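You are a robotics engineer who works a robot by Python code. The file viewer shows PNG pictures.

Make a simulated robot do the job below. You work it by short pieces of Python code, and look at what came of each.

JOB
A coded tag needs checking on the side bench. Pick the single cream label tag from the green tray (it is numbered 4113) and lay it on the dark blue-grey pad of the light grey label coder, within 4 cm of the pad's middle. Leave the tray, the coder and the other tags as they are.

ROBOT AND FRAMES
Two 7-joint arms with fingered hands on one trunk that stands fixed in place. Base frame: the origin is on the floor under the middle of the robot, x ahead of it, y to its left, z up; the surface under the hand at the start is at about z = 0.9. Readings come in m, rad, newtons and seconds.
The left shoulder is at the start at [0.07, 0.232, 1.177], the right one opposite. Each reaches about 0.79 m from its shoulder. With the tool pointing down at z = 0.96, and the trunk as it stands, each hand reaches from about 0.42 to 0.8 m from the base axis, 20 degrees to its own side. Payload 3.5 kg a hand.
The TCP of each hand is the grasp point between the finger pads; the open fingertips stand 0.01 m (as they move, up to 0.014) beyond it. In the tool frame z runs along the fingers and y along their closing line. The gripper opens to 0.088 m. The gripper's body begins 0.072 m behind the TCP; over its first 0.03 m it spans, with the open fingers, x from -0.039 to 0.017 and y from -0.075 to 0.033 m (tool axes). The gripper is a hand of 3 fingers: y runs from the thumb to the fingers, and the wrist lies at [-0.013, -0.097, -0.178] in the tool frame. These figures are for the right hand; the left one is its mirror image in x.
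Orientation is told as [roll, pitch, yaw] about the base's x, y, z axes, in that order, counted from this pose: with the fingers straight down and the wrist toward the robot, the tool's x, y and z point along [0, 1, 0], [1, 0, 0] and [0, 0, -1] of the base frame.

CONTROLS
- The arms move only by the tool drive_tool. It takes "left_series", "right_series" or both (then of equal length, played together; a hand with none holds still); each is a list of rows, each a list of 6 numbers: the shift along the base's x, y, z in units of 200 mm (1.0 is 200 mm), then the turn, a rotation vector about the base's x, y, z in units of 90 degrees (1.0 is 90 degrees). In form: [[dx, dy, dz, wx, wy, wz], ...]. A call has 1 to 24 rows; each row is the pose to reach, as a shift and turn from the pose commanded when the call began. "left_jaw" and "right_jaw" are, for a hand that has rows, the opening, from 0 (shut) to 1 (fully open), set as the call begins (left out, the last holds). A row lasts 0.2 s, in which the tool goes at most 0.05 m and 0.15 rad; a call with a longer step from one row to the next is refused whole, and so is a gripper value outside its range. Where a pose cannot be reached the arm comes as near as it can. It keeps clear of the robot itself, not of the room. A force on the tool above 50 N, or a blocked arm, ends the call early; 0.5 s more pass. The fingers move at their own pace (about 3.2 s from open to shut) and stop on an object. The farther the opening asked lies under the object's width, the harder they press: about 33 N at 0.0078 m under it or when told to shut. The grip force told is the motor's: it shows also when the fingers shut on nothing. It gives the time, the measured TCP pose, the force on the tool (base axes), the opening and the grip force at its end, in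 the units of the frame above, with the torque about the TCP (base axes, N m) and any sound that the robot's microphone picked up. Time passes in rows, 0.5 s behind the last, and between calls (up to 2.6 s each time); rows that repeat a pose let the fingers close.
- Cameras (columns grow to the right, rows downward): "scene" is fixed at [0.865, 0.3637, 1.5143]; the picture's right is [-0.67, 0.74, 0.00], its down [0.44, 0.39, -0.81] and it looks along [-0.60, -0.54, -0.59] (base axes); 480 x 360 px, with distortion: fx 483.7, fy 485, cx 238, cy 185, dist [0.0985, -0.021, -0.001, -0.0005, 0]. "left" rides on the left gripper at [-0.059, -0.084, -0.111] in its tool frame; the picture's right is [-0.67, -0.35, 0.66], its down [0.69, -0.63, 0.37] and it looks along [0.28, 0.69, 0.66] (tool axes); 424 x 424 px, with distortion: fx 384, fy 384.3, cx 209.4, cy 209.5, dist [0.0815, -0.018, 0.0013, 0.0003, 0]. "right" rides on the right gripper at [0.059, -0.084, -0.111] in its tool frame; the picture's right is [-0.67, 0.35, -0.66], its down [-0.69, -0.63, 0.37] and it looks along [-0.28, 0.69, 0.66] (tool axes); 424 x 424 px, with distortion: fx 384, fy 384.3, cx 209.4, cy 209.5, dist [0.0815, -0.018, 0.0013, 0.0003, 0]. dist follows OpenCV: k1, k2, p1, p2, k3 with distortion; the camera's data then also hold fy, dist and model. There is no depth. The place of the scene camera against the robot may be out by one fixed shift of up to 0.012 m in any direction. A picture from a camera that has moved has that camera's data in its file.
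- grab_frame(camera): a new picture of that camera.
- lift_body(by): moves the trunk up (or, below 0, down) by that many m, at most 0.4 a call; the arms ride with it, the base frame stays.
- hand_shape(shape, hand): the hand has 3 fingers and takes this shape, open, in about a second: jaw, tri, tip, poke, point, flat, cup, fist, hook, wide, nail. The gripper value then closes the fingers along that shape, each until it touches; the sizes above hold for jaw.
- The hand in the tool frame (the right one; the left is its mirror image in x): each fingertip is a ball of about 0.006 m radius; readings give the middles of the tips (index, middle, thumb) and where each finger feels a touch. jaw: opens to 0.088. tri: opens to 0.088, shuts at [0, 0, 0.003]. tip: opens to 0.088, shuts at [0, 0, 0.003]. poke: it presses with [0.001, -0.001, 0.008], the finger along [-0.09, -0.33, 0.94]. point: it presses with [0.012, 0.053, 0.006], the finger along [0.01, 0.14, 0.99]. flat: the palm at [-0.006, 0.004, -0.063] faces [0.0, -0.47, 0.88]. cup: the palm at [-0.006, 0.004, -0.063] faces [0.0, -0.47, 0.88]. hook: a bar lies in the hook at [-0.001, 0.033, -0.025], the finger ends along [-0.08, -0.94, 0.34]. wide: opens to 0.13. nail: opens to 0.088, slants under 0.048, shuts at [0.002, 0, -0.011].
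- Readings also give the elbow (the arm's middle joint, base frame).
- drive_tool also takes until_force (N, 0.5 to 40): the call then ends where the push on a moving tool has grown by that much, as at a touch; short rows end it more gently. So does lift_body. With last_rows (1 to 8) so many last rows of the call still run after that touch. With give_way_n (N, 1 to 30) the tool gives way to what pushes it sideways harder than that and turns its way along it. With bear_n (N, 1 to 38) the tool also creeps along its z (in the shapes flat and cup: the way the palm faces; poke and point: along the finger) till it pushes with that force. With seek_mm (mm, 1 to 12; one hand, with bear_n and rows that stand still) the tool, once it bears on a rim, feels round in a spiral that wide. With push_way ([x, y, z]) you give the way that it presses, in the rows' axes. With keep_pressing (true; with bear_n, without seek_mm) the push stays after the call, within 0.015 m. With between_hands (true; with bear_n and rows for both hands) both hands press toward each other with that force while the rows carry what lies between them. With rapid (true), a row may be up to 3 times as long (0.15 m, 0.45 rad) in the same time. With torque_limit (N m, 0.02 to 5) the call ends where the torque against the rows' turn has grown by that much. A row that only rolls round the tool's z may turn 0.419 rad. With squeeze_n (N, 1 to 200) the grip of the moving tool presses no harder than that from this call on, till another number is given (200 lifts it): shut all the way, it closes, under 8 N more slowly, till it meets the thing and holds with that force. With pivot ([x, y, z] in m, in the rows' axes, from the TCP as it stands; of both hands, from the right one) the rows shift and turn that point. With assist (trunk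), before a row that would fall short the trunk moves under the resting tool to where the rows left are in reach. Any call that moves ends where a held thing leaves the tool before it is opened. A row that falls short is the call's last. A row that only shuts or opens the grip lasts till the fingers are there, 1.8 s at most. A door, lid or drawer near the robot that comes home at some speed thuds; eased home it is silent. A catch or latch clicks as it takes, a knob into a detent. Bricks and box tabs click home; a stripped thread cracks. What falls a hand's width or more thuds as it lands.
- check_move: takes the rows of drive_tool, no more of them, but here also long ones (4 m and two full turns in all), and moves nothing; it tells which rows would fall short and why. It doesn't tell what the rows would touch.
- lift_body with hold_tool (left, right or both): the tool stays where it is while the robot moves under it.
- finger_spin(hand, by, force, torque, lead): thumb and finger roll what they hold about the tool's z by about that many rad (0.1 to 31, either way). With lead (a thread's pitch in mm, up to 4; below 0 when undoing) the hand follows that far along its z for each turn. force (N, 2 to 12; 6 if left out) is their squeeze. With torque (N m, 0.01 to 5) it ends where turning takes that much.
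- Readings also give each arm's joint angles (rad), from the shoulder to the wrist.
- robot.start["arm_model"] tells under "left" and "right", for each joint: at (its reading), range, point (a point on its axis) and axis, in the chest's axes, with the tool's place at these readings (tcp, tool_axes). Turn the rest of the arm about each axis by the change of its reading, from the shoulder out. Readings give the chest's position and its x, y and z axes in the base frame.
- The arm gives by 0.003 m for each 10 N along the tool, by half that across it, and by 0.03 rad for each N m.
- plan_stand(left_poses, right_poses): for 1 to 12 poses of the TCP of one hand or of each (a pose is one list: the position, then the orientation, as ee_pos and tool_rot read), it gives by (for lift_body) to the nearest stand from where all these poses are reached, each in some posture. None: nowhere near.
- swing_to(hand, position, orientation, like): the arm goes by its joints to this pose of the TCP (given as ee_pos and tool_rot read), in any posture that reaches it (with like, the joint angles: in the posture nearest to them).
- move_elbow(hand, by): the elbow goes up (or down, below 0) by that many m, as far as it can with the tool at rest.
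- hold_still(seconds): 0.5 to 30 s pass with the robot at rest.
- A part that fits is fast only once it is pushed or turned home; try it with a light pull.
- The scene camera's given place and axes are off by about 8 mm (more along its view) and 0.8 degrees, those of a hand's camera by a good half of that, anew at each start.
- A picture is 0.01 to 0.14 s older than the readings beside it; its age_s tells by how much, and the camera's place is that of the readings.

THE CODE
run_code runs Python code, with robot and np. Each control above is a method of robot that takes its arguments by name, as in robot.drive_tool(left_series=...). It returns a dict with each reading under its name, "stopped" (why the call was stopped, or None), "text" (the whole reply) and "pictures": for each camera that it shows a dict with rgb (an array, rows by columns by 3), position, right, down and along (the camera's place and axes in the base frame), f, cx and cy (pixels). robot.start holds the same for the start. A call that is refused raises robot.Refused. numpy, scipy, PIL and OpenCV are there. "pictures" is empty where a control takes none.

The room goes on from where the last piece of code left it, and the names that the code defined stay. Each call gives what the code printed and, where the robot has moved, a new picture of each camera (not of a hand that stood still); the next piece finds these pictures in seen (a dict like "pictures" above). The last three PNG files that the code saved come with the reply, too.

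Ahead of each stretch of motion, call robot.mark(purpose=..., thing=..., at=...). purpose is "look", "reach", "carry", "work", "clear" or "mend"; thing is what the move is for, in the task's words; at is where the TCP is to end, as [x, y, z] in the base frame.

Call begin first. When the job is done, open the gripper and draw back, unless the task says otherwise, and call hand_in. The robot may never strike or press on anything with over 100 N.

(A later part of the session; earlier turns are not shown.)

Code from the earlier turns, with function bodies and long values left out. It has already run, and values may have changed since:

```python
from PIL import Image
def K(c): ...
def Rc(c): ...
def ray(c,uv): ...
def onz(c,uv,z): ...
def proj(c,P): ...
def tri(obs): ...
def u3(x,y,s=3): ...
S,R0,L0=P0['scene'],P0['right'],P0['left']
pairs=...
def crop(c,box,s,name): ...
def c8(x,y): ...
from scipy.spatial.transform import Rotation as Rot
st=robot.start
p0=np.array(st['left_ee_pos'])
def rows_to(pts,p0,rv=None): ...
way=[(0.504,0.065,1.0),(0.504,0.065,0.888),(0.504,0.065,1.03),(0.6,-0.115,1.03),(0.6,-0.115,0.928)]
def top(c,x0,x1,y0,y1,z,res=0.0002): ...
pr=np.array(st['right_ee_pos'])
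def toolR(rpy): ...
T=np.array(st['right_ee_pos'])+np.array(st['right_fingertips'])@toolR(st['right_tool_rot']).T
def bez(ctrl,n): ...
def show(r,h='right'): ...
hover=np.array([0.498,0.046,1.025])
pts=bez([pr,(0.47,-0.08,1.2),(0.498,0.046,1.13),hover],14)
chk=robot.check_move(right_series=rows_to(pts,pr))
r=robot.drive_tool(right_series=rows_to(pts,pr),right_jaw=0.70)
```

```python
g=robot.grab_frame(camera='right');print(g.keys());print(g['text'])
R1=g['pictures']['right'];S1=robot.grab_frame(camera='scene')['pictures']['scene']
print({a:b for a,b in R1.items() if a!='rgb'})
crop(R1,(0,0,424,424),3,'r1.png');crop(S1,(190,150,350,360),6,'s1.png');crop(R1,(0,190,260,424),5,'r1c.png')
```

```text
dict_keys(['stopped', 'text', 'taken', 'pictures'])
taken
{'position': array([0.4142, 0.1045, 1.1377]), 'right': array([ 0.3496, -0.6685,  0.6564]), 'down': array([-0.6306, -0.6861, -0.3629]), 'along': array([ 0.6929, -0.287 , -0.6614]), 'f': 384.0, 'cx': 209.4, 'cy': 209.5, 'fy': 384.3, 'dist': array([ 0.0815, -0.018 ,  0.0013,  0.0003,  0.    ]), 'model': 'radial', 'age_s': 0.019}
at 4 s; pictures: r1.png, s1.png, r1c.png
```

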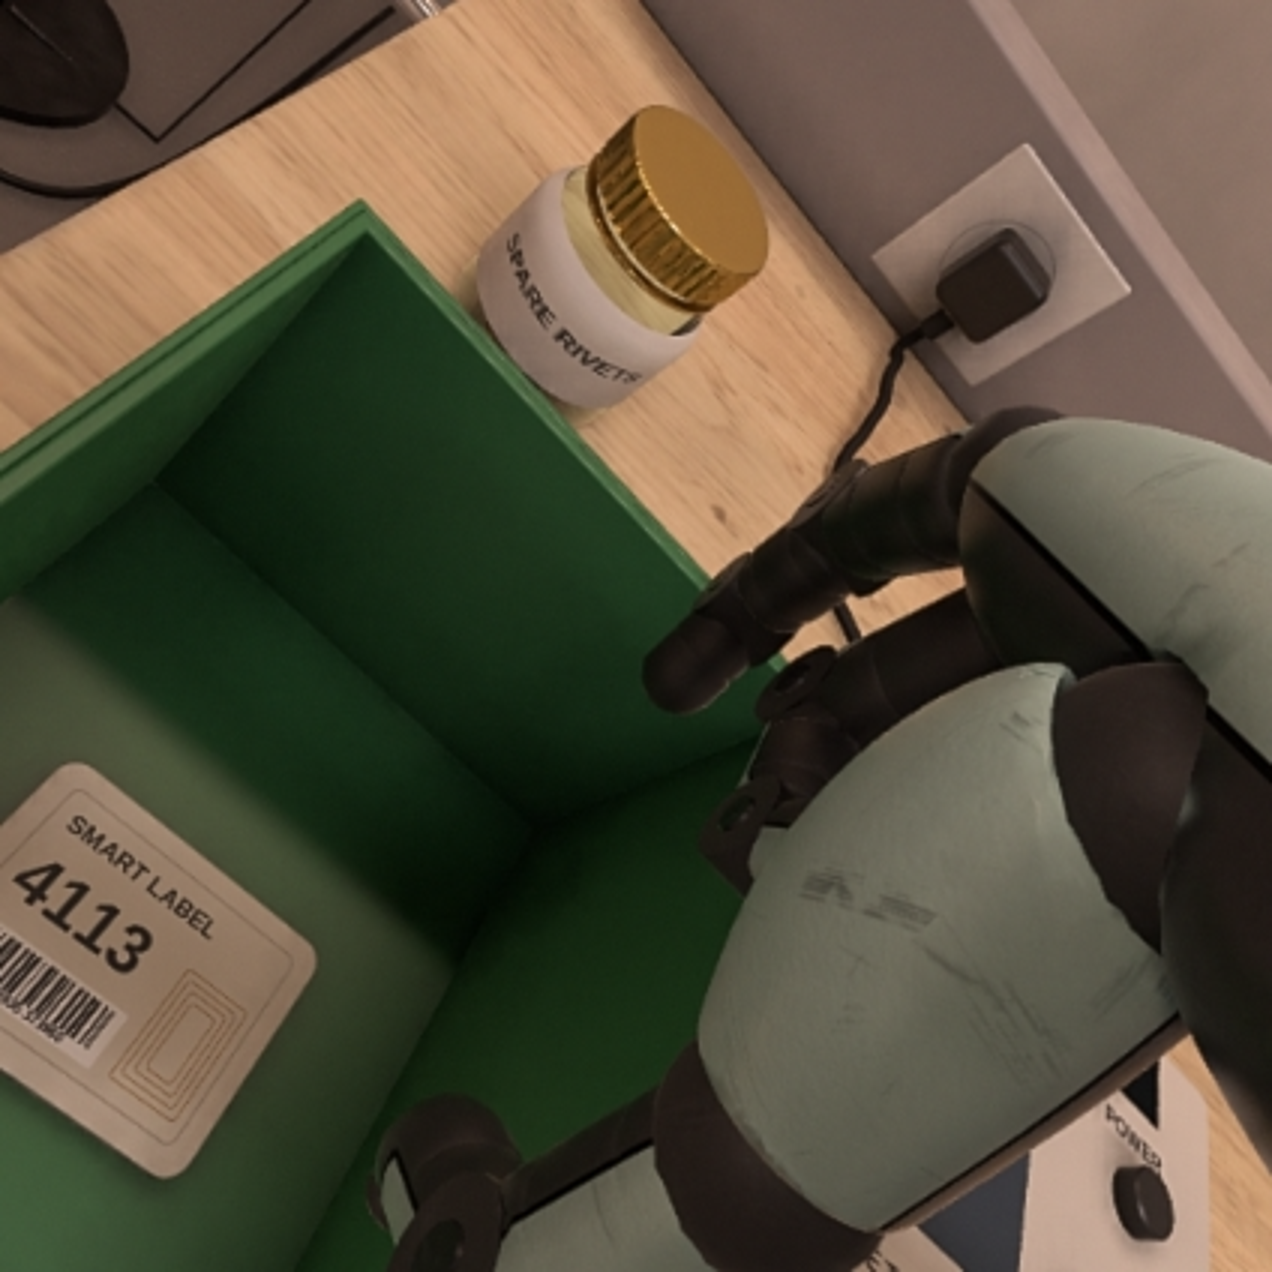

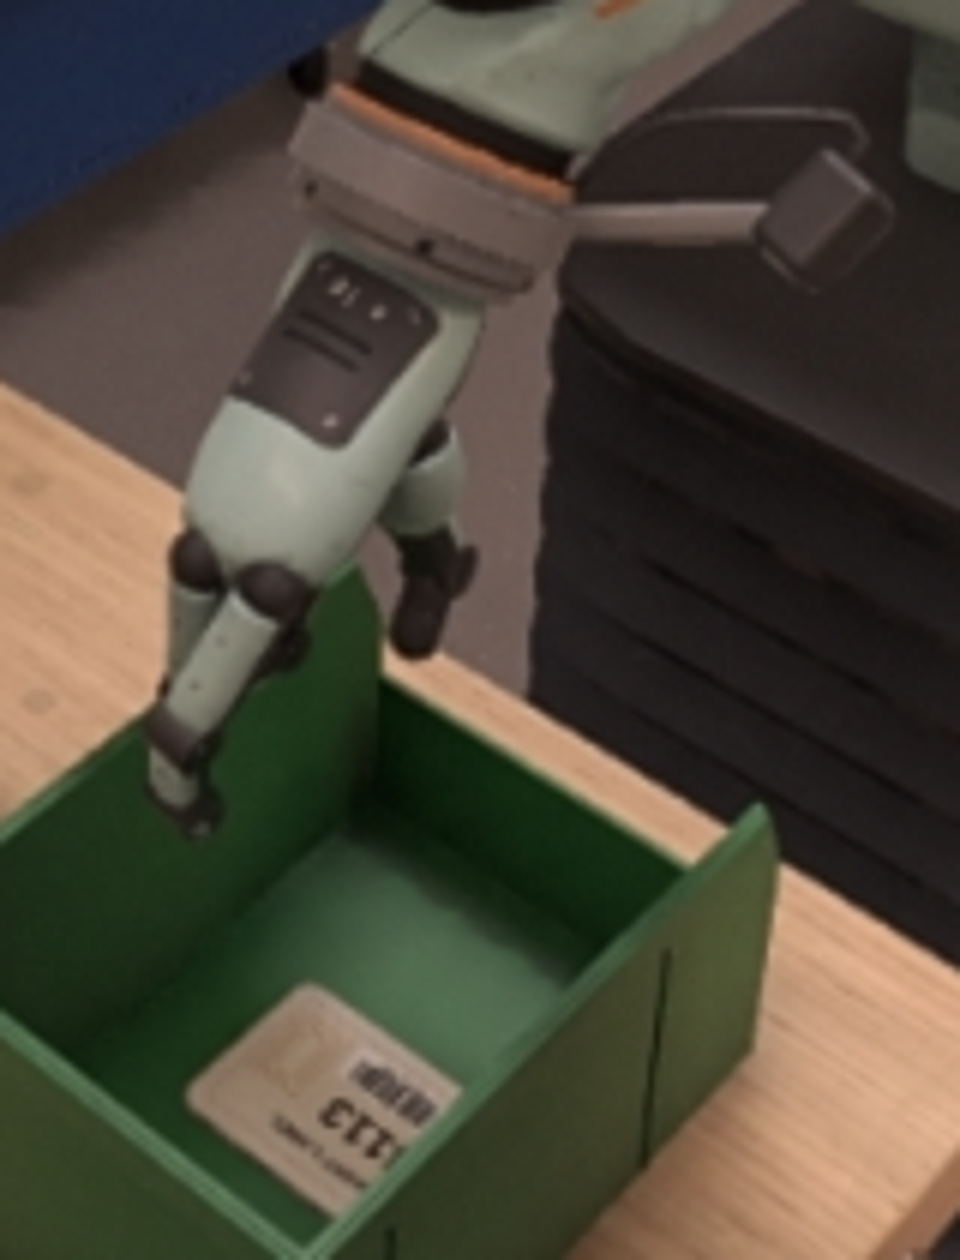

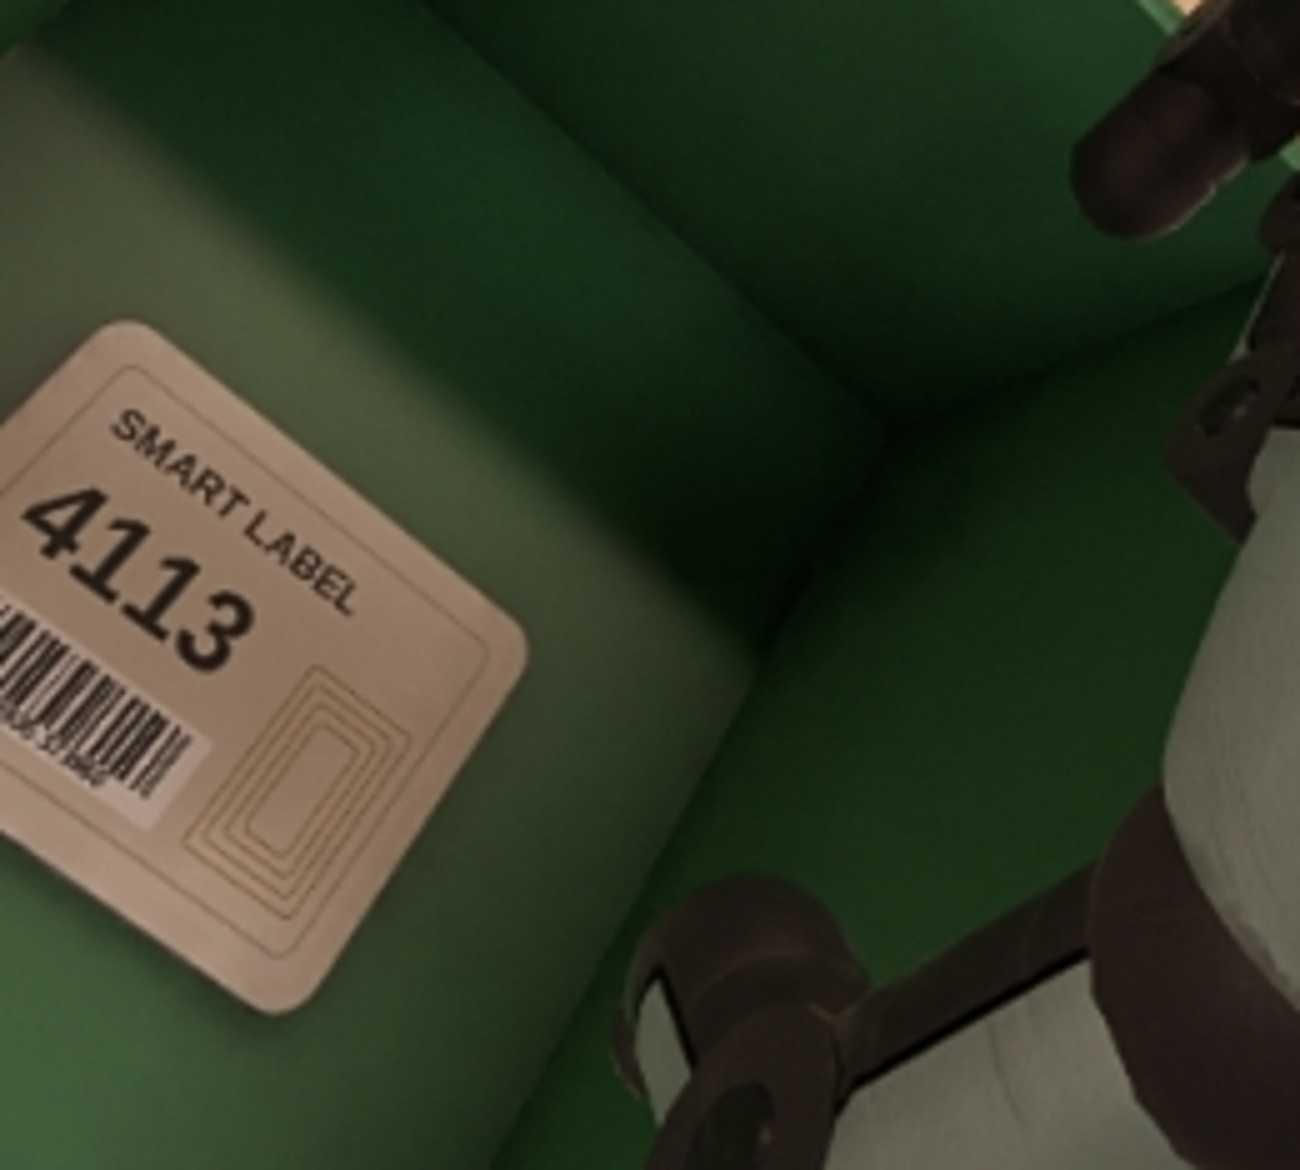

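```python
from scipy.optimize import least_squares
def s6(x,y): return (190+(x+.5)/6-.5,150+(y+.5)/6-.5)
def r5(x,y): return ((x+.5)/5-.5,190+(y+.5)/5-.5)
def isect(a,b,c,d):
    l=np.cross(np.cross([*a,1],[*b,1]),np.cross([*c,1],[*d,1]));return l[:2]/l[2]
far=((175,342),(500,610));rgt=((520,678),(315,992));near=((0,833),(245,1005));lft=((0,425),(90,337))
cams={'S':S,'R0':R0,'R1':R1,'L0':L0};mount={'S':0,'R0':1,'R1':1,'L0':2}
obs={k:[('S',u3(*a)),('R0',u3(*b))] for k,(a,b) in pairs.items()}
obs['black'].append(('R1',u3(1149,1202)))
obs['pad_b'].append(('R1',u3(1031,1143)))
obs['disp1'].append(('R1',u3(1158,1130)))
obs['tagA']=[('S',c8(652,622)),('R1',r5(*isect(*rgt,*near)))]
obs['tagB']=[('S',c8(480,778)),('R1',r5(*isect(*rgt,*far)))]
obs['three']=[('S',c8(688,805)),('R1',r5(222,632))]
obs['rimFL']=[('S',s6(308,1262)),('R1',u3(364,216)),('L0',u3(993,526))]
obs['floorFL']=[('R1',u3(156,481)),('L0',u3(1105,618))]
obs['lid']=[('R1',u3(703,189)),('L0',u3(909,290))]
obs['sock']=[('R1',u3(972,386)),('R0',u3(433,104))]
obs['sock2']=[('R1',u3(872,257)),('L0',u3(880,66))]
def tips(rd,h): return np.array(rd[h+'_ee_pos'])+np.array(rd[h+'_fingertips'])@toolR(rd[h+'_tool_rot']).T
tcp1=R1['position']-np.array([-0.084,0.059,0.111])
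T1=tcp1+np.array(r['right_fingertips'])@toolR([0,0,0]).T
TR=tips(st,'right');TL=tips(st,'left')
TRc=R0['position']-np.array([-0.084,0.059,0.111])+np.array(st['right_fingertips'])@toolR([0,0,0]).T
known=[('S',T1[0],s6(201,816),1),('S',T1[1],s6(413,636),1),('S',TL[0],u3(1072,515),1.5),('S',TL[1],u3(1108,537),1.5),('S',TL[2],u3(1217,415),1.5),
('S',TR[0],u3(377,230),1.5),('S',TR[2],u3(518,177),1.5),
('R1',T1[0],r5(1128,180),3),('R0',TRc[0],u3(659,611),3),('R0',TRc[1],u3(717,675),3),('L0',TL[0],u3(576,592),3),('L0',TL[1],u3(520,655),3)]
def adj(c,m):
    c2=dict(c);Rm=Rc(c)@Rot.from_rotvec(m[3:]).as_matrix()
    c2['position']=c['position']+Rc(c)@m[:3];c2['right'],c2['down'],c2['along']=Rm.T;return c2
def solve():
    names=list(obs);cn=list(cams)
    X0=np.array([tri([(cams[c],uv) for c,uv in obs[n]])[0] for n in names])
    def unpack(x):
        M=x[:18].reshape(3,6);E=x[18:18+6*len(cn)].reshape(-1,6)
        return M,E,{k:adj(cams[k],M[mount[k]]+E[i]) for i,k in enumerate(cn)},x[18+6*len(cn):].reshape(-1,3)
    def res(x):
        M,E,C,X=unpack(x);o=[]
        for n,P in zip(names,X):
            for c,uv in obs[n]: o+=list((proj(C[c],P)[0]-uv)/0.7)
        for c,P,uv,s in known:o+=list((proj(C[c],P)[0]-uv)/s)
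        o+=list(M[0]/[.009,.009,.012,.012,.012,.012])+list(M[1]/[.004,.004,.005,.007,.007,.007])+list(M[2]/[.004,.004,.005,.007,.007,.007])
        o+=list((E/[.0008,.0008,.0008,.002,.002,.002]).ravel())
        return np.array(o)
    s=least_squares(res,np.r_[np.zeros(18+6*len(cn)),X0.ravel()],loss='soft_l1',x_scale=0.001)
    M,E,C,X=unpack(s.x);print(M,np.sqrt((s.fun**2).mean()),np.abs(s.fun).max())
    return M,C,dict(zip(names,X))
M,C,X=solve()
for k,v in X.items():print(k,v)
z=np.mean([X[k][2] for k in('tagA','tagB','three')])
Q=np.array([onz(C['R1'],r5(*isect(*a,*b)),z) for a,b in[(far,lft),(far,rgt),(near,rgt),(near,lft)]]);print(Q,Q.mean(0),np.linalg.norm(Q-np.roll(Q,1,0),axis=1))
print('floor FR',onz(C['R1'],u3(535,828),z-0.002),'FL',onz(C['R1'],u3(156,481),z-0.002))
print('rim near-left',onz(C['S'],c8(1252,395),X['rimFL'][2]))
Image.fromarray(top(C['R1'],0.44,0.61,-0.03,0.14,z)).save('top.png')
```

```text
[[ 0.0013 -0.0145  0.0001 -0.      0.0043  0.0015]
 [ 0.003  -0.0019  0.0052  0.0025  0.0032 -0.0014]
 [-0.0004 -0.      0.0009 -0.0003 -0.0001  0.0057]] 2.6544404995271047 24.238879297202843
green [ 0.5607 -0.201   0.9421]
orange [ 0.5607 -0.2441  0.9421]
black [ 0.615  -0.223   0.9421]
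pad_a [ 0.5567 -0.1732  0.9362]
pad_b [ 0.6256 -0.1815  0.9289]
pad_c [ 0.6302 -0.0806  0.9378]
disp1 [ 0.6468 -0.2361  0.9371]
disp2 [ 0.6705 -0.2369  0.9365]
disp3 [ 0.6707 -0.1075  0.9373]
disp4 [ 0.6463 -0.1076  0.9373]
t4117a [ 0.5207 -0.3368  0.9002]
t4117b [ 0.4729 -0.344   0.8975]
t4117c [ 0.5301 -0.3996  0.9022]
t4119a [ 0.6341 -0.3485  0.9022]
t4119b [ 0.5846 -0.3511  0.9025]
t4119c [ 0.637  -0.4134  0.9024]
t4119d [ 0.5896 -0.4161  0.902 ]
tagA [0.4764 0.0266 0.9067]
tagB [0.526  0.0266 0.9072]
three [0.5042 0.0595 0.9071]
rimFL [0.5883 0.1239 1.001 ]
floorFL [0.5938 0.1213 0.8967]
lid [0.7245 0.0799 0.9846]
sock [ 0.9521 -0.0923  0.9152]
sock2 [ 0.9556 -0.0114  0.9137]
[[0.5268 0.0922 0.907 ]
 [0.5261 0.0266 0.907 ]
 [0.4763 0.0268 0.907 ]
 [0.4768 0.0928 0.907 ]] [0.5015 0.0596 0.907 ] [0.05   0.0656 0.0498 0.066 ]
floor FR [ 0.5879 -0.0031  0.905 ] FL [0.5877 0.1208 0.905 ]
rim near-left [0.4249 0.1234 1.001 ]
at 4 s; pictures: top.png
```

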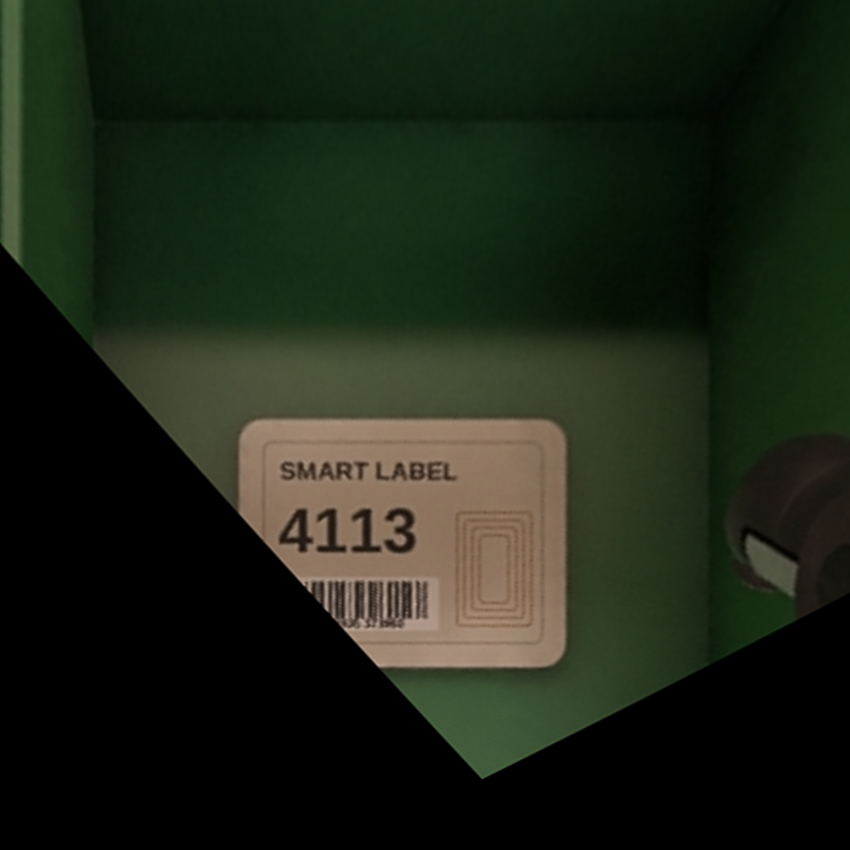

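```python
obs['pad_b']=obs['pad_b'][:2]
M,C,X=solve()
z=np.mean([X[k][2] for k in('tagA','tagB','three')])
Q=np.array([onz(C['R1'],r5(*isect(*a,*b)),z) for a,b in[(far,lft),(far,rgt),(near,rgt),(near,lft)]]);tagc=Q.mean(0);print(tagc,np.linalg.norm(Q-np.roll(Q,1,0),axis=1),X['rimFL'],(X['pad_a']+X['pad_c'])/2,tcp1)
assert np.linalg.norm(tagc-[0.5015,0.0596,0.907])<0.003
cur=np.array([0.4982,0.0453,1.0265])
tgt=np.array([tagc[0],0.056,0.914])
pts=bez([cur,(tgt[0],tgt[1],0.99),tgt],8)
robot.mark(purpose='reach',thing='cream label tag 4113 in the green tray',at=[float(tgt[0]),0.056,0.907])
r=robot.drive_tool(right_series=rows_to(pts,cur));print(r['text'])
R2=robot.grab_frame(camera='right')['pictures']['right'];S2=robot.grab_frame(camera='scene')['pictures']['scene']
crop(R2,(0,0,424,424),3,'r1.png');crop(S2,(170,190,350,360),6,'s1.png')
```

```text
[[ 0.001  -0.015  -0.0004 -0.0009  0.0047  0.0019]
 [ 0.0029 -0.0017  0.0045  0.003   0.0037 -0.0003]
 [-0.0004  0.0001  0.001   0.0001 -0.0003  0.0067]] 1.5988850465130278 19.01947317152826
[0.5014 0.0595 0.9062] [0.0503 0.0659 0.05   0.0663] [0.5885 0.124  1.0009] [ 0.5938 -0.1266  0.9371] [0.4982 0.0455 1.0267]
time: 7.1
left_ee_pos: [0.4082, 0.1786, 1.2351]
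left_tool_rot: [-0.001, 0.002, -0.001]
left_force: [-0.2, 0.2, -0.1]
left_torque: [0.01, -0.04, -0.01]
left_opening: 0.0878
left_grasp_force: 0.0
left_shape: jaw
left_fingertips: [[-0.006, 0.0487, 0.0019], [0.0092, 0.0499, 0.0029], [0.0, -0.0498, 0.0012]]
left_joint angles: [2.086, 1.389, -1.093, 2.119, 2.361, -2.023, 1.906]
left_elbow: [0.2238, 0.4459, 1.3233]
right_ee_pos: [0.499, 0.0549, 0.9147]
right_tool_rot: [0.0, 0.0, 0.0]
right_force: [0.4, -0.2, 0.2]
right_torque: [0.01, 0.0, -0.05]
right_opening: 0.0607
right_grasp_force: 0.0
right_shape: nail
right_fingertips: [[-0.0004, 0.0372, -0.0025], [-0.007, -0.0031, -0.0396], [0.0001, -0.0378, -0.0036]]
right_joint angles: [1.824, 0.431, -1.686, 1.684, -2.576, 1.487, -1.74]
right_elbow: [0.3719, -0.223, 1.2058]
right joints allow a turn about the tool's z of: [1.571, -1.047]
trunk travel left (down, up): [-0.232, 0.223]
chest position: [0.0132, 0.0013, 1.156]
chest axes: [[0.9909, -0.0001, -0.1344], [0.0, 1.0, -0.001], [0.1344, 0.001, 0.9909]]
at 7 s; pictures: scene, right, r1.png, s1.png
```

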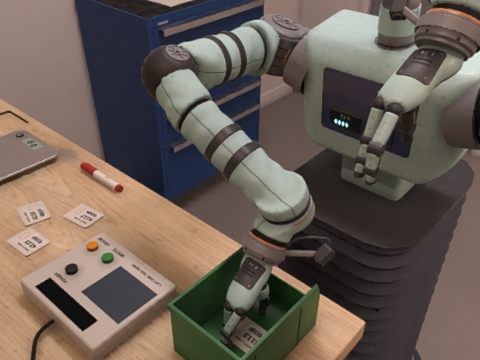

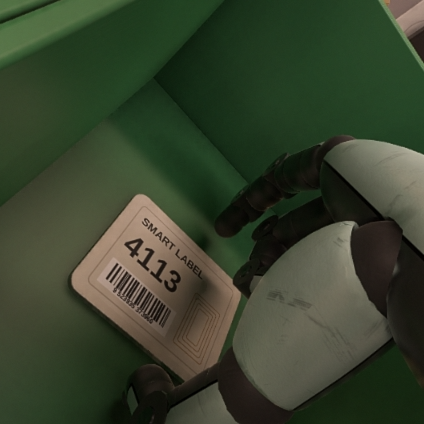

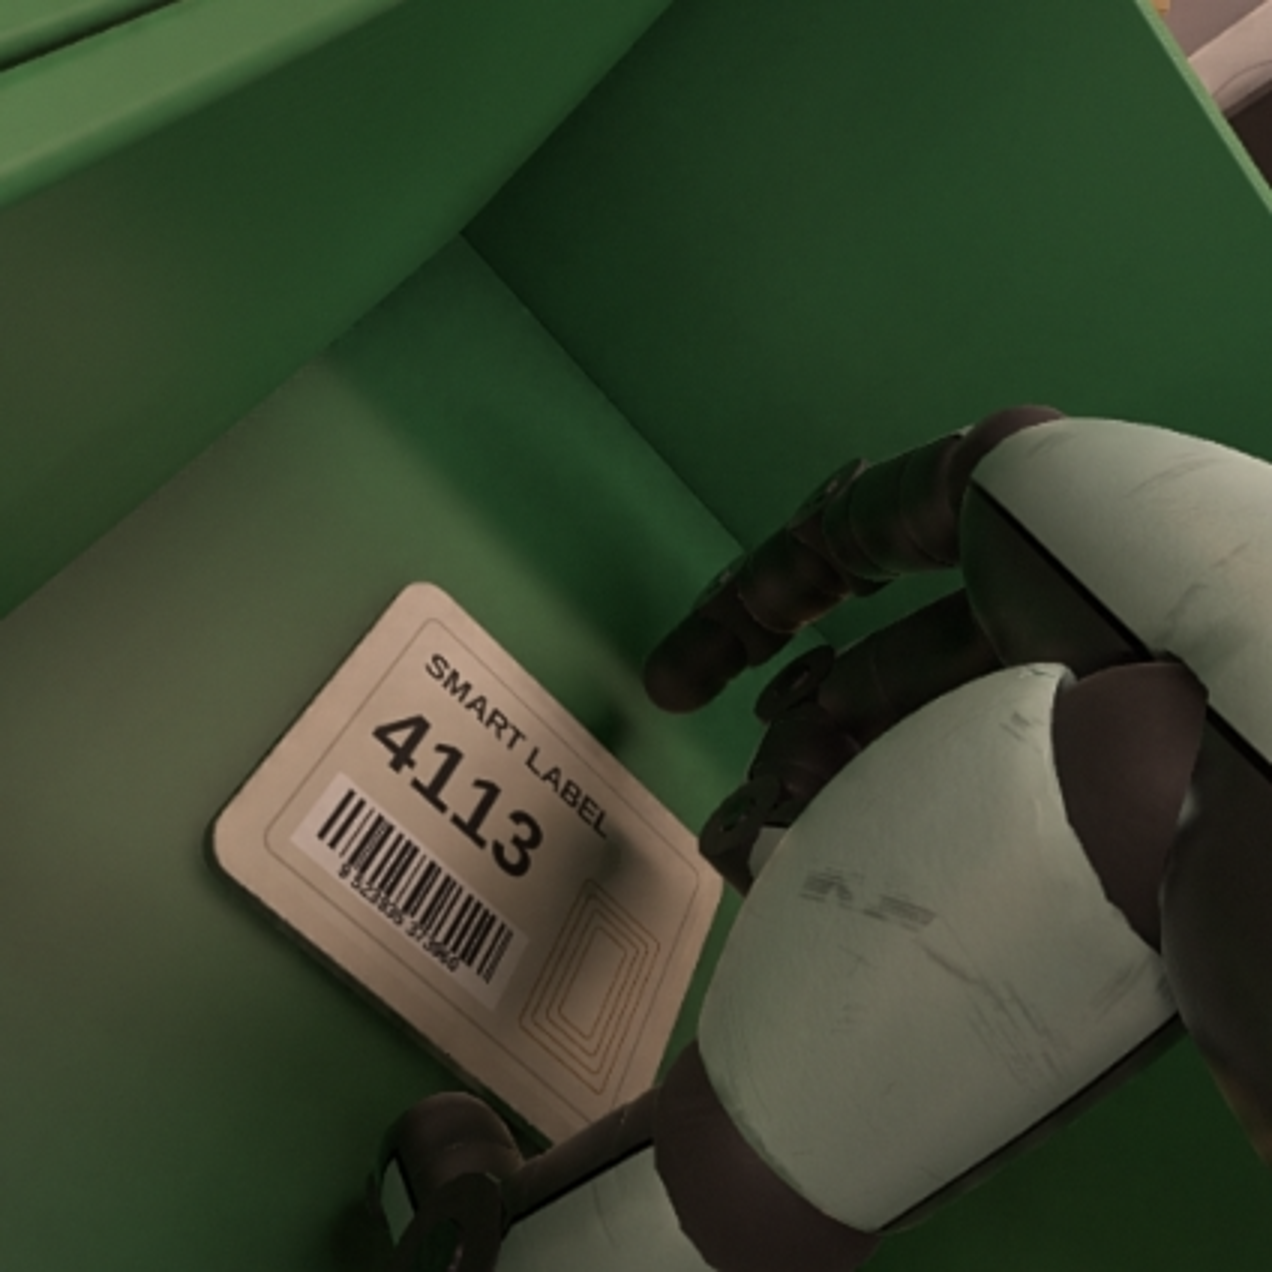

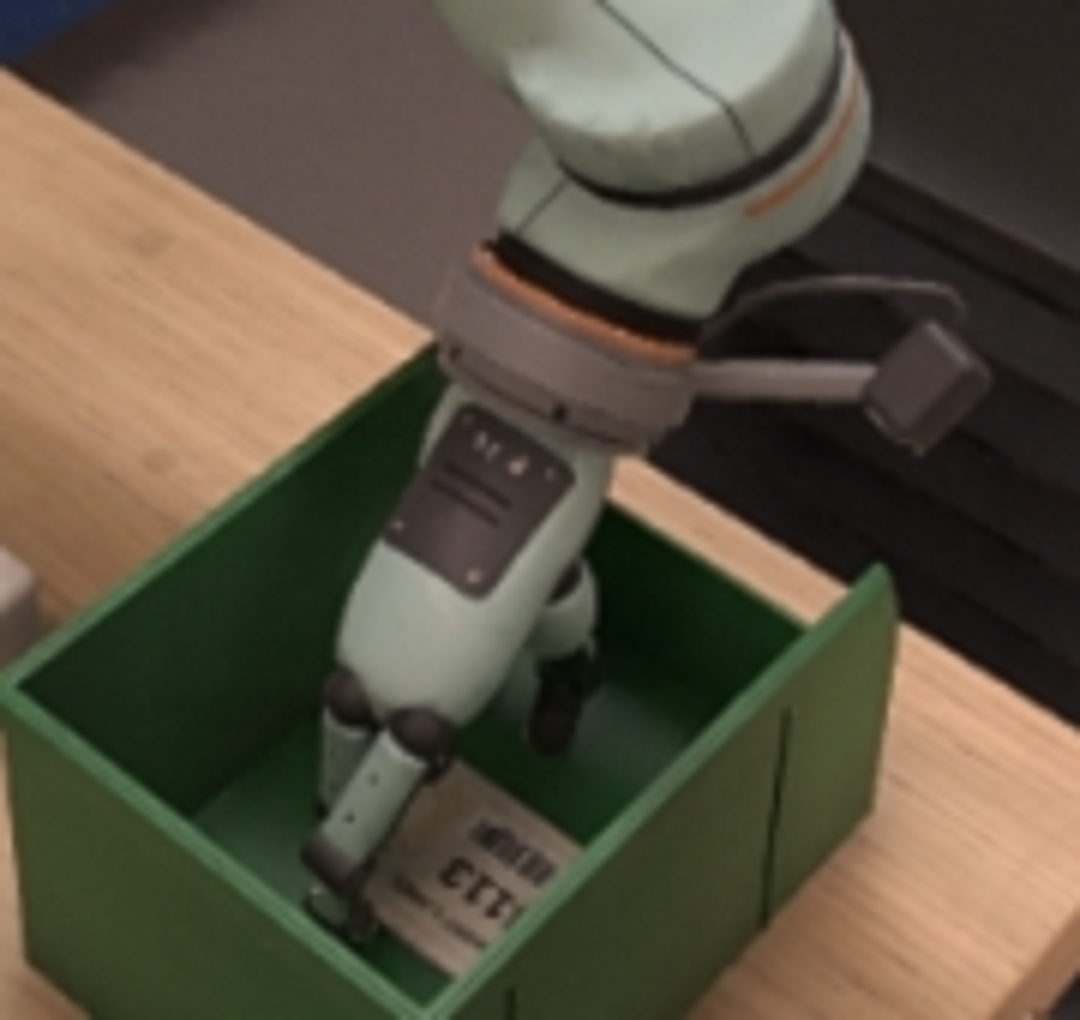

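```python
cams['R2']=R2;mount['R2']=1
tcp2=R2['position']-np.array([-0.084,0.059,0.111]);print(tcp2)
far2=((450,598),(690,832));rgt2=((720,905),(660,1070));near2=((240,882),(550,1138));lft2=((228,808),(395,598))
obs['tagA'].append(('R2',u3(*isect(*rgt2,*near2))));obs['tagB'].append(('R2',u3(*isect(*rgt2,*far2))))
obs['tagC']=[('R1',r5(*isect(*lft,*far))),('R2',u3(*isect(*lft2,*far2)))]
obs['three'].append(('R2',u3(520,845)))
obs['coil1']=[('R1',r5(315,665)),('R2',u3(590,878))]
obs['coil2']=[('R1',r5(411,739)),('R2',u3(661,944))]
obs['coil3']=[('R1',r5(288,920)),('R2',u3(601,1094))]
obs['coil4']=[('R1',r5(182,846)),('R2',u3(520,1024))]
obs['bar']=[('R1',r5(147,830)),('R2',u3(494,1012))]
obs['floorFL'].append(('R2',u3(461,232)))
T2=tcp2+np.array(r['right_fingertips'])@toolR([0,0,0]).T
known[1]=('S',T1[2],s6(413,636),1)
known+= [('R2',T2[0],r5(1128,180),2),('S',T2[2],(170+551.5/6-.5,190+735.5/6-.5),1)]
M,C,X=solve()
for k in('tagA','tagB','tagC','three','coil1','coil2','coil3','coil4','bar','floorFL','rimFL','pad_a','pad_c'):print(k,X[k])
z=np.mean([X[k][2] for k in('coil1','coil2','coil3','coil4','bar','three')])
Q=np.array([onz(C['R2'],u3(*isect(*a,*b)),z) for a,b in[(far2,lft2),(far2,rgt2),(near2,rgt2),(near2,lft2)]]);print(Q,Q.mean(0),np.linalg.norm(Q-np.roll(Q,1,0),axis=1))
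print(T2,(proj(C['R2'],T2)+.5)*3-.5)
im=(np.clip((R2['rgb'][180:424,50:280]/255.)**0.55,0,1)*255).astype(np.uint8);Image.fromarray(im).resize((230*5,244*5),Image.BICUBIC).save('c1.png')
```

```text
[0.4991 0.0557 0.9154]
[[ 0.0011 -0.0138  0.0002  0.0007  0.005   0.0007]
 [ 0.0033 -0.0022  0.0044  0.0032  0.0021  0.0001]
 [-0.0005 -0.0001  0.001  -0.0011 -0.0003  0.0064]] 0.3458266316490335 1.5282687946127265
tagA [0.4761 0.0273 0.9075]
tagB [0.5257 0.0269 0.907 ]
tagC [0.5275 0.0926 0.905 ]
three [0.5039 0.0598 0.9066]
coil1 [0.5068 0.049  0.9078]
coil2 [0.5069 0.0344 0.9076]
coil3 [0.4844 0.0344 0.9076]
coil4 [0.4842 0.0489 0.9078]
bar [0.4835 0.0528 0.9075]
floorFL [0.5894 0.1218 0.9031]
rimFL [0.5882 0.1243 1.0012]
pad_a [ 0.5567 -0.1721  0.9364]
pad_c [ 0.6302 -0.0794  0.9383]
[[0.5253 0.093  0.9075]
 [0.5253 0.0272 0.9075]
 [0.4762 0.0273 0.9075]
 [0.4762 0.0926 0.9075]] [0.5008 0.06   0.9075] [0.0491 0.0658 0.0491 0.0653]
[[0.5363 0.0553 0.9179]
 [0.496  0.0487 0.955 ]
 [0.4613 0.0558 0.919 ]] [[ 679.9191  676.1678]
 [ 847.0365  857.5801]
 [ 441.5695 1172.7607]]
at 7 s; pictures: c1.png
```

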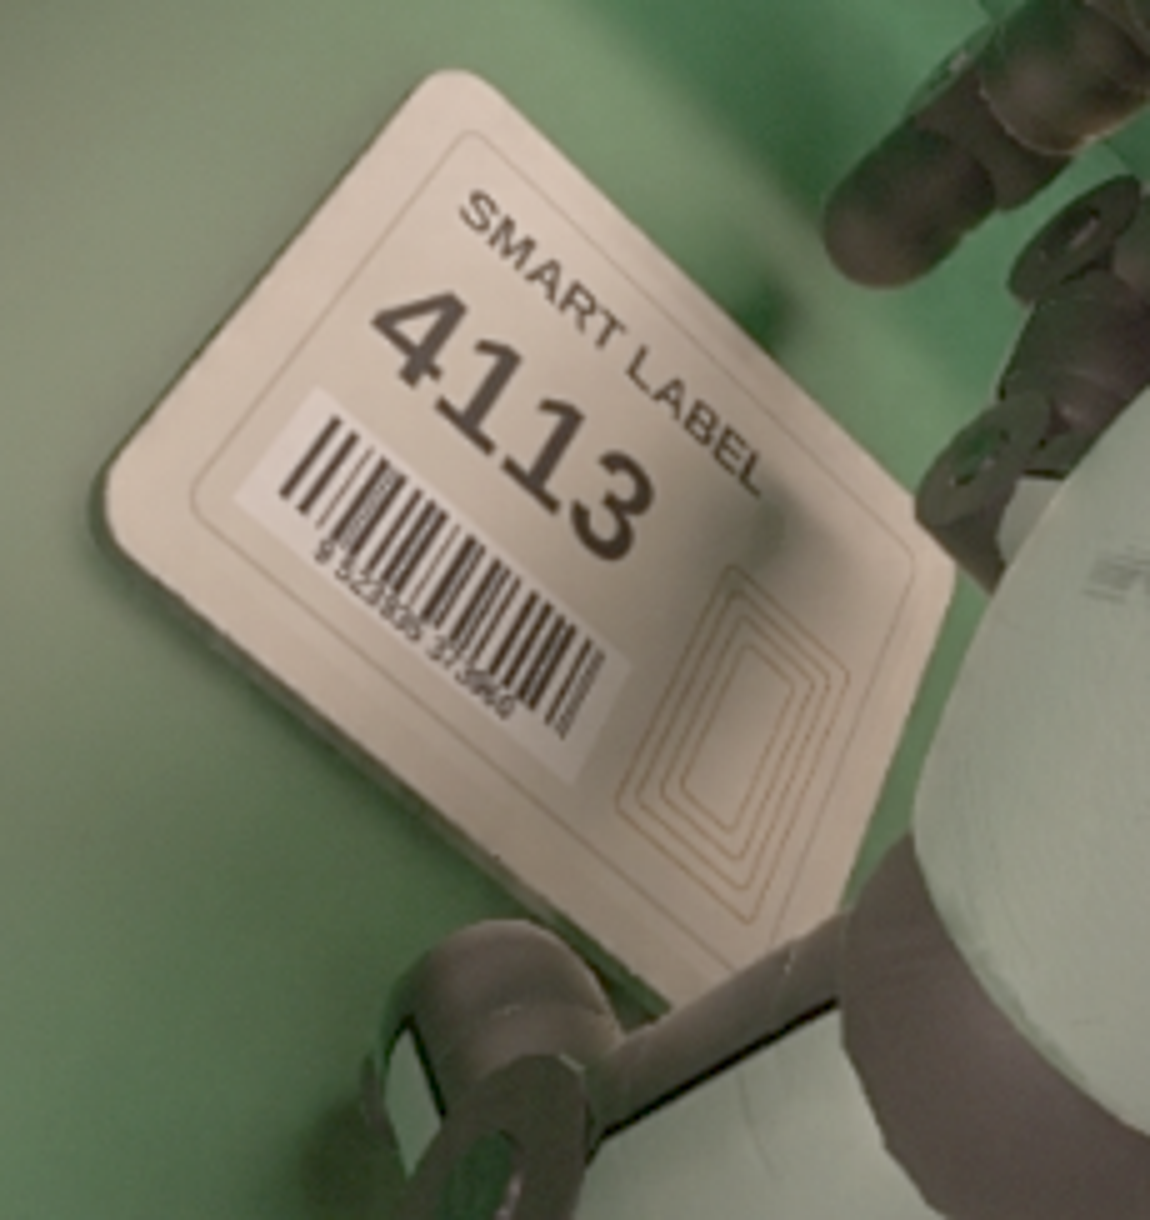

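```python
def row(dx=0,dy=0,dz=0,w=(0,0,0)): return [dx/.2,dy/.2,dz/.2]+[a/(np.pi/2) for a in w]
robot.mark(purpose='reach',thing='cream label tag 4113 in the green tray',at=[0.501,0.059,0.906])
r=robot.drive_tool(right_series=[row(0.001,0.002,-0.002)]+[row(0.002,0.0035,-0.003)]*5,bear_n=3);print(r['text'])
if r['right_force'][2]>1.5 and r['right_ee_pos'][2]<0.9105:
    r=robot.drive_tool(right_series=[row()]*8,right_jaw=0,squeeze_n=5,bear_n=3);print(r['text'])
R3=robot.grab_frame(camera='right')['pictures']['right'];S3=robot.grab_frame(camera='scene')['pictures']['scene']
def bright(c,box,s,name,g=0.6):
    im=Image.fromarray((np.clip((c['rgb']/255.)**g,0,1)*255).astype(np.uint8)).crop(box);im.resize((im.width*s,im.height*s),Image.BICUBIC).save(name)
bright(R3,(0,0,424,424),3,'r1.png');crop(S3,(170,190,350,360),6,'s1.png')
```

```text
time: 8.4
left_ee_pos: [0.408, 0.1787, 1.2352]
left_tool_rot: [-0.001, 0.002, -0.001]
left_force: [0.1, -0.3, 0.2]
left_mean force: [-0.19, 0.15, 0.2]
left_torque: [0.02, -0.03, -0.01]
left_opening: 0.0878
left_grasp_force: 0.1
left_shape: jaw
left_fingertips: [[-0.006, 0.0487, 0.0019], [0.0092, 0.0499, 0.0029], [0.0, -0.0498, 0.0012]]
left_joint angles: [2.084, 1.389, -1.093, 2.119, 2.361, -2.023, 1.906]
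left_elbow: [0.2238, 0.4459, 1.3233]
right_ee_pos: [0.4996, 0.0586, 0.9064]
right_tool_rot: [0.0, -0.001, 0.0]
right_force: [-0.3, -0.9, 3.7]
right_mean force: [-0.19, -0.23, 0.91]
right_torque: [0.0, -0.09, -0.04]
right_opening: 0.0608
right_grasp_force: 0.0
right_shape: nail
right_fingertips: [[-0.0004, 0.0372, -0.0025], [-0.007, -0.0031, -0.0396], [0.0001, -0.0378, -0.0036]]
right_touch: [[0.0019, 0.0381, 0.0043], -, [-0.0031, -0.0382, 0.0036]]
right_joint angles: [1.812, 0.41, -1.693, 1.656, -2.585, 1.475, -1.735]
right_elbow: [0.3728, -0.2168, 1.2009]
right joints allow a turn about the tool's z of: [1.396, -1.047]
trunk travel left (down, up): [-0.232, 0.223]
chest position: [0.0129, 0.0013, 1.1561]
chest axes: [[0.991, -0.0001, -0.134], [0.0, 1.0, -0.001], [0.134, 0.001, 0.991]]
time: 12.6
left_ee_pos: [0.4081, 0.1786, 1.2351]
left_tool_rot: [-0.001, 0.002, -0.001]
left_force: [-0.5, -1.3, 0.1]
left_mean force: [-0.01, -0.18, 0.0]
left_torque: [-0.01, -0.02, 0.01]
left_opening: 0.0878
left_grasp_force: 0.0
left_shape: jaw
left_fingertips: [[-0.006, 0.0487, 0.0019], [0.0092, 0.0499, 0.0029], [0.0, -0.0498, 0.0012]]
left_joint angles: [2.084, 1.389, -1.093, 2.119, 2.361, -2.023, 1.906]
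left_elbow: [0.2238, 0.4459, 1.3233]
right_ee_pos: [0.5011, 0.0586, 0.8995]
right_tool_rot: [0.0, 0.0, 0.0]
right_force: [-0.2, 0.1, 2.6]
right_mean force: [0.26, 0.05, 0.95]
right_torque: [-0.01, 0.01, -0.02]
right_opening: 0.0002
right_grasp_force: 4.5
right_shape: nail
right_fingertips: [[0.004, 0.0016, -0.0105], [-0.0067, -0.0029, -0.0465], [0.0023, -0.0056, -0.0125]]
right_joint angles: [1.801, 0.405, -1.7, 1.653, -2.594, 1.47, -1.726]
right_elbow: [0.3754, -0.2151, 1.1985]
right joints allow a turn about the tool's z of: [1.396, -1.047]
trunk travel left (down, up): [-0.232, 0.223]
chest position: [0.013, 0.0012, 1.156]
chest axes: [[0.991, -0.0001, -0.1341], [0.0, 1.0, -0.0009], [0.1341, 0.0009, 0.991]]
at 13 s; pictures: scene, right, r1.png, s1.png
```

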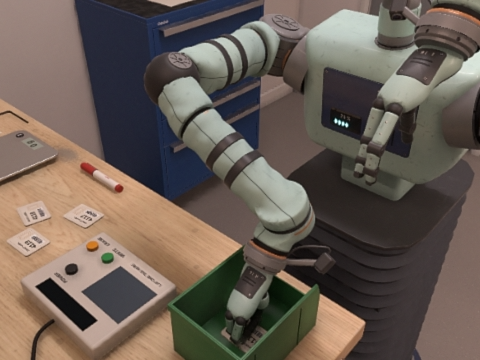

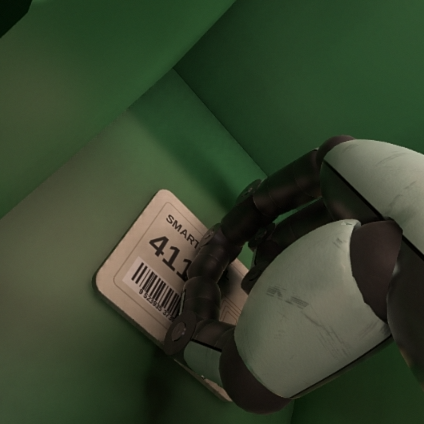

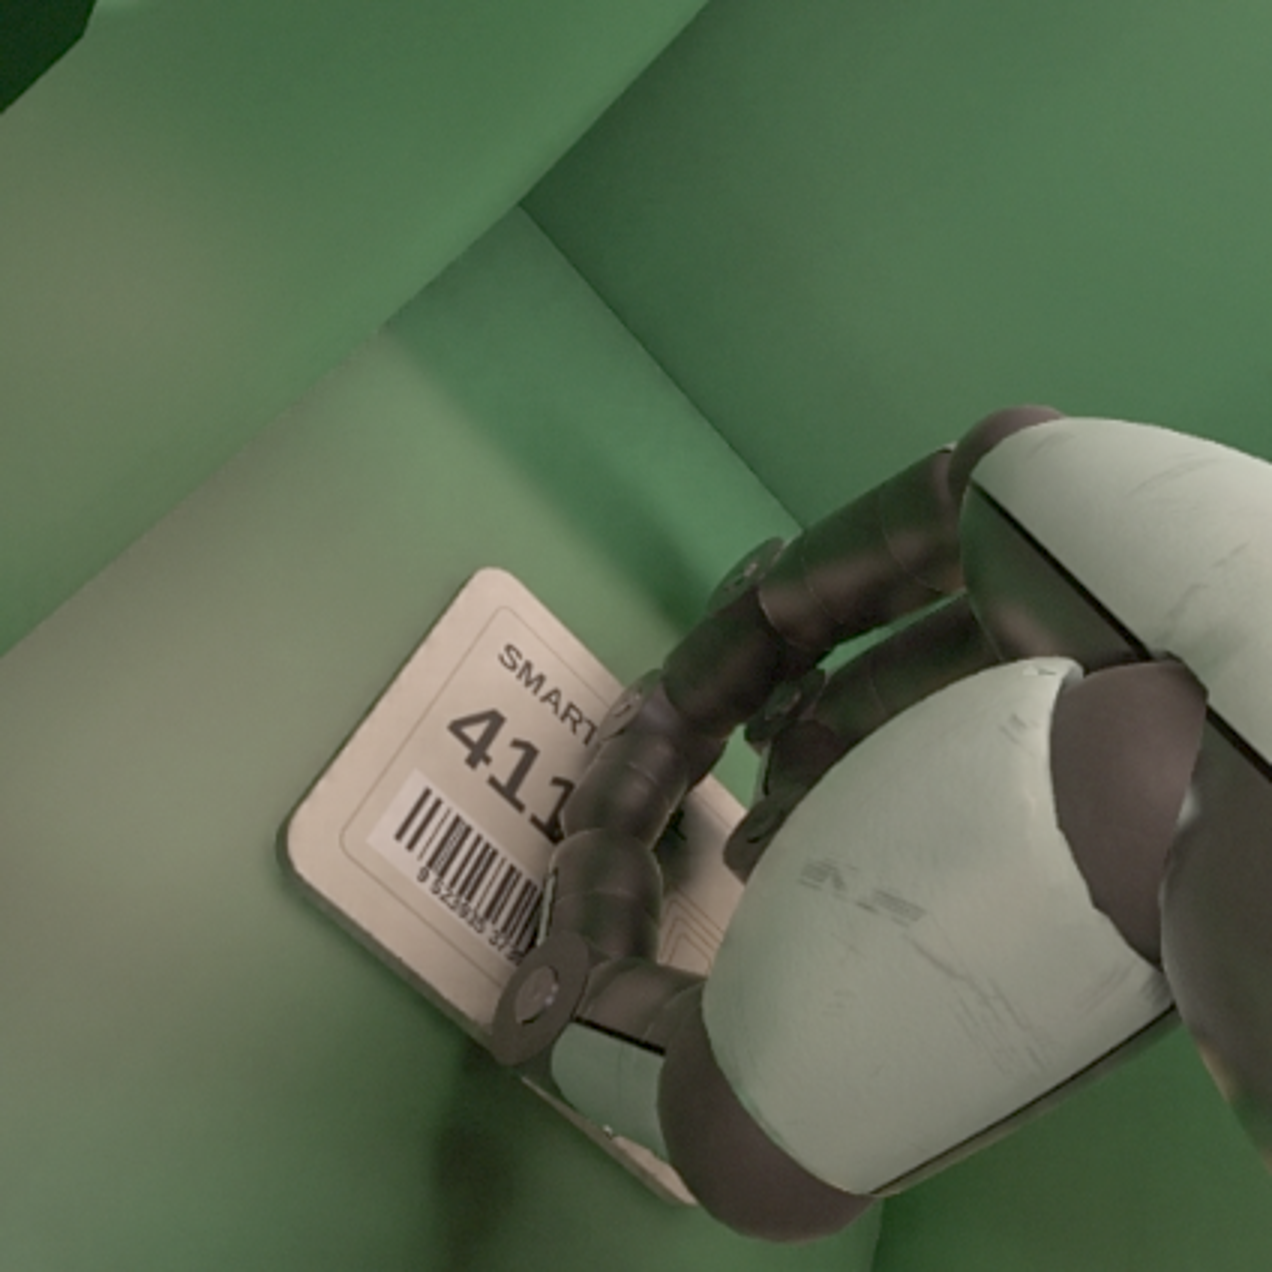

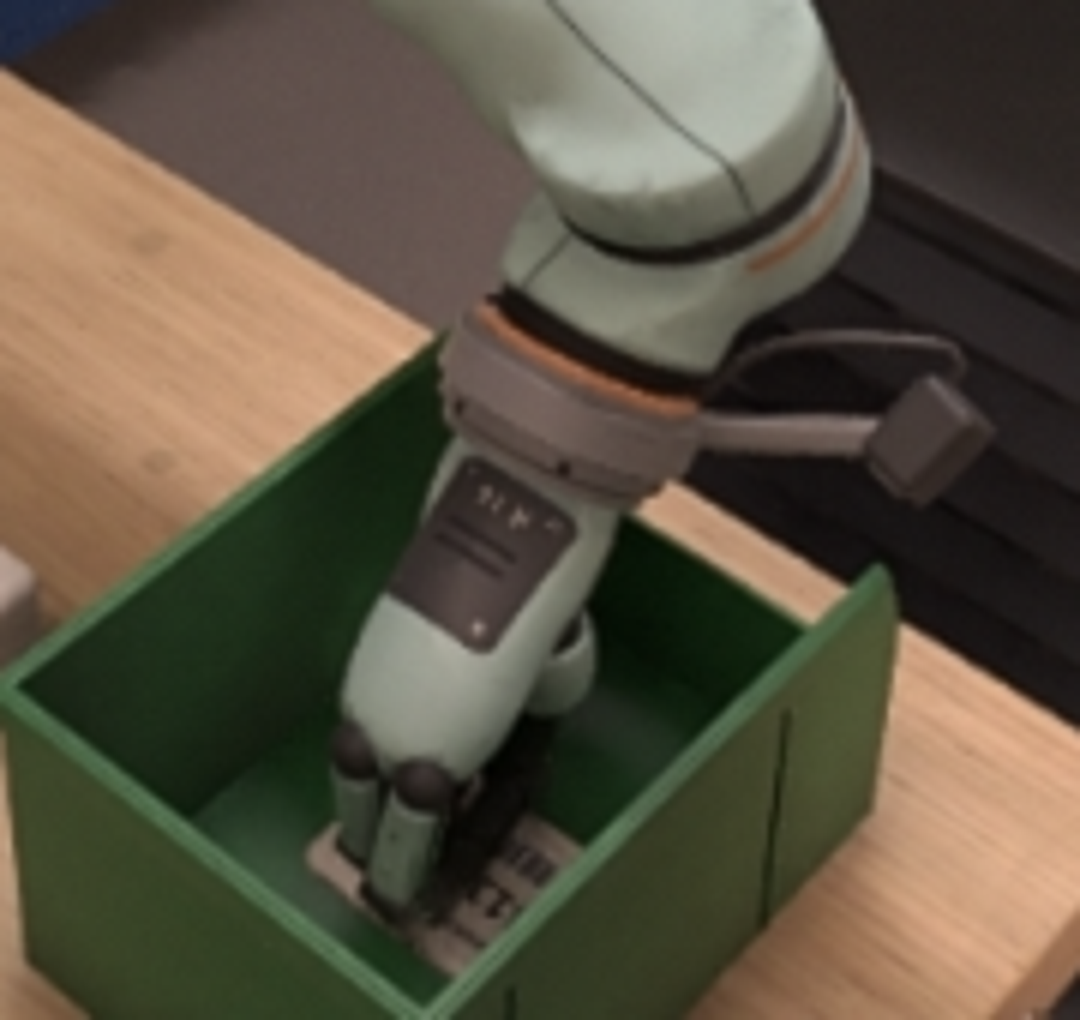

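```python
robot.mark(purpose='mend',thing='cream label tag 4113 (pinch shut above it)',at=[0.501,0.0586,0.9095])
r=robot.drive_tool(right_series=[row(dz=0.005),row(dz=0.010)]);show(r)
r=robot.drive_tool(right_series=[row()]*9,right_jaw=0.61);print(r['text'])
R4=robot.grab_frame(camera='right')['pictures']['right'];S4=robot.grab_frame(camera='scene')['pictures']['scene']
bright(R4,(50,160,300,424),5,'r1.png');bright(S4,(205,280,290,360),12,'s1.png')
print(R4['position']-np.array([-0.084,0.059,0.111]))
```

```text
stopped None
time 13.3
right_ee_pos [0.5006, 0.0592, 0.9094]
right_tool_rot [0.0, 0.0, 0.0]
right_force [0.0, 0.1, 0.3]
right_torque [-0.01, 0.01, 0.02]
right_opening 0.0002
right_grasp_force 5.6
right_fingertips [[0.004, 0.0016, -0.0105], [-0.0073, -0.0017, -0.0466], [0.0023, -0.0056, -0.0125]]
time: 15.9
left_ee_pos: [0.4083, 0.1787, 1.235]
left_tool_rot: [-0.001, 0.002, -0.001]
left_force: [0.2, 0.8, 0.1]
left_mean force: [0.0, -0.07, 0.03]
left_torque: [-0.01, -0.01, -0.01]
left_opening: 0.0878
left_grasp_force: 0.1
left_shape: jaw
left_fingertips: [[-0.006, 0.0487, 0.0019], [0.0092, 0.0499, 0.0029], [0.0, -0.0498, 0.0012]]
left_joint angles: [2.086, 1.389, -1.093, 2.119, 2.361, -2.023, 1.906]
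left_elbow: [0.2238, 0.4459, 1.3233]
right_ee_pos: [0.5007, 0.0593, 0.9092]
right_tool_rot: [0.0, 0.0, 0.0]
right_force: [0.6, -0.6, 0.5]
right_mean force: [-0.22, 0.08, 0.11]
right_torque: [-0.03, -0.01, -0.02]
right_opening: 0.054
right_grasp_force: 0.1
right_shape: nail
right_fingertips: [[0.0003, 0.0324, -0.0072], [-0.0071, -0.0029, -0.04], [-0.0002, -0.0334, -0.0084]]
right_joint angles: [1.817, 0.414, -1.693, 1.662, -2.578, 1.477, -1.737]
right_elbow: [0.3715, -0.2187, 1.2007]
right joints allow a turn about the tool's z of: [1.396, -1.047]
trunk travel left (down, up): [-0.232, 0.223]
chest position: [0.0133, 0.0013, 1.156]
chest axes: [[0.9909, -0.0001, -0.1344], [0.0, 1.0, -0.0011], [0.1344, 0.0011, 0.9909]]
[0.501  0.0592 0.9094]
at 16 s; pictures: scene, right, r1.png, s1.png
```

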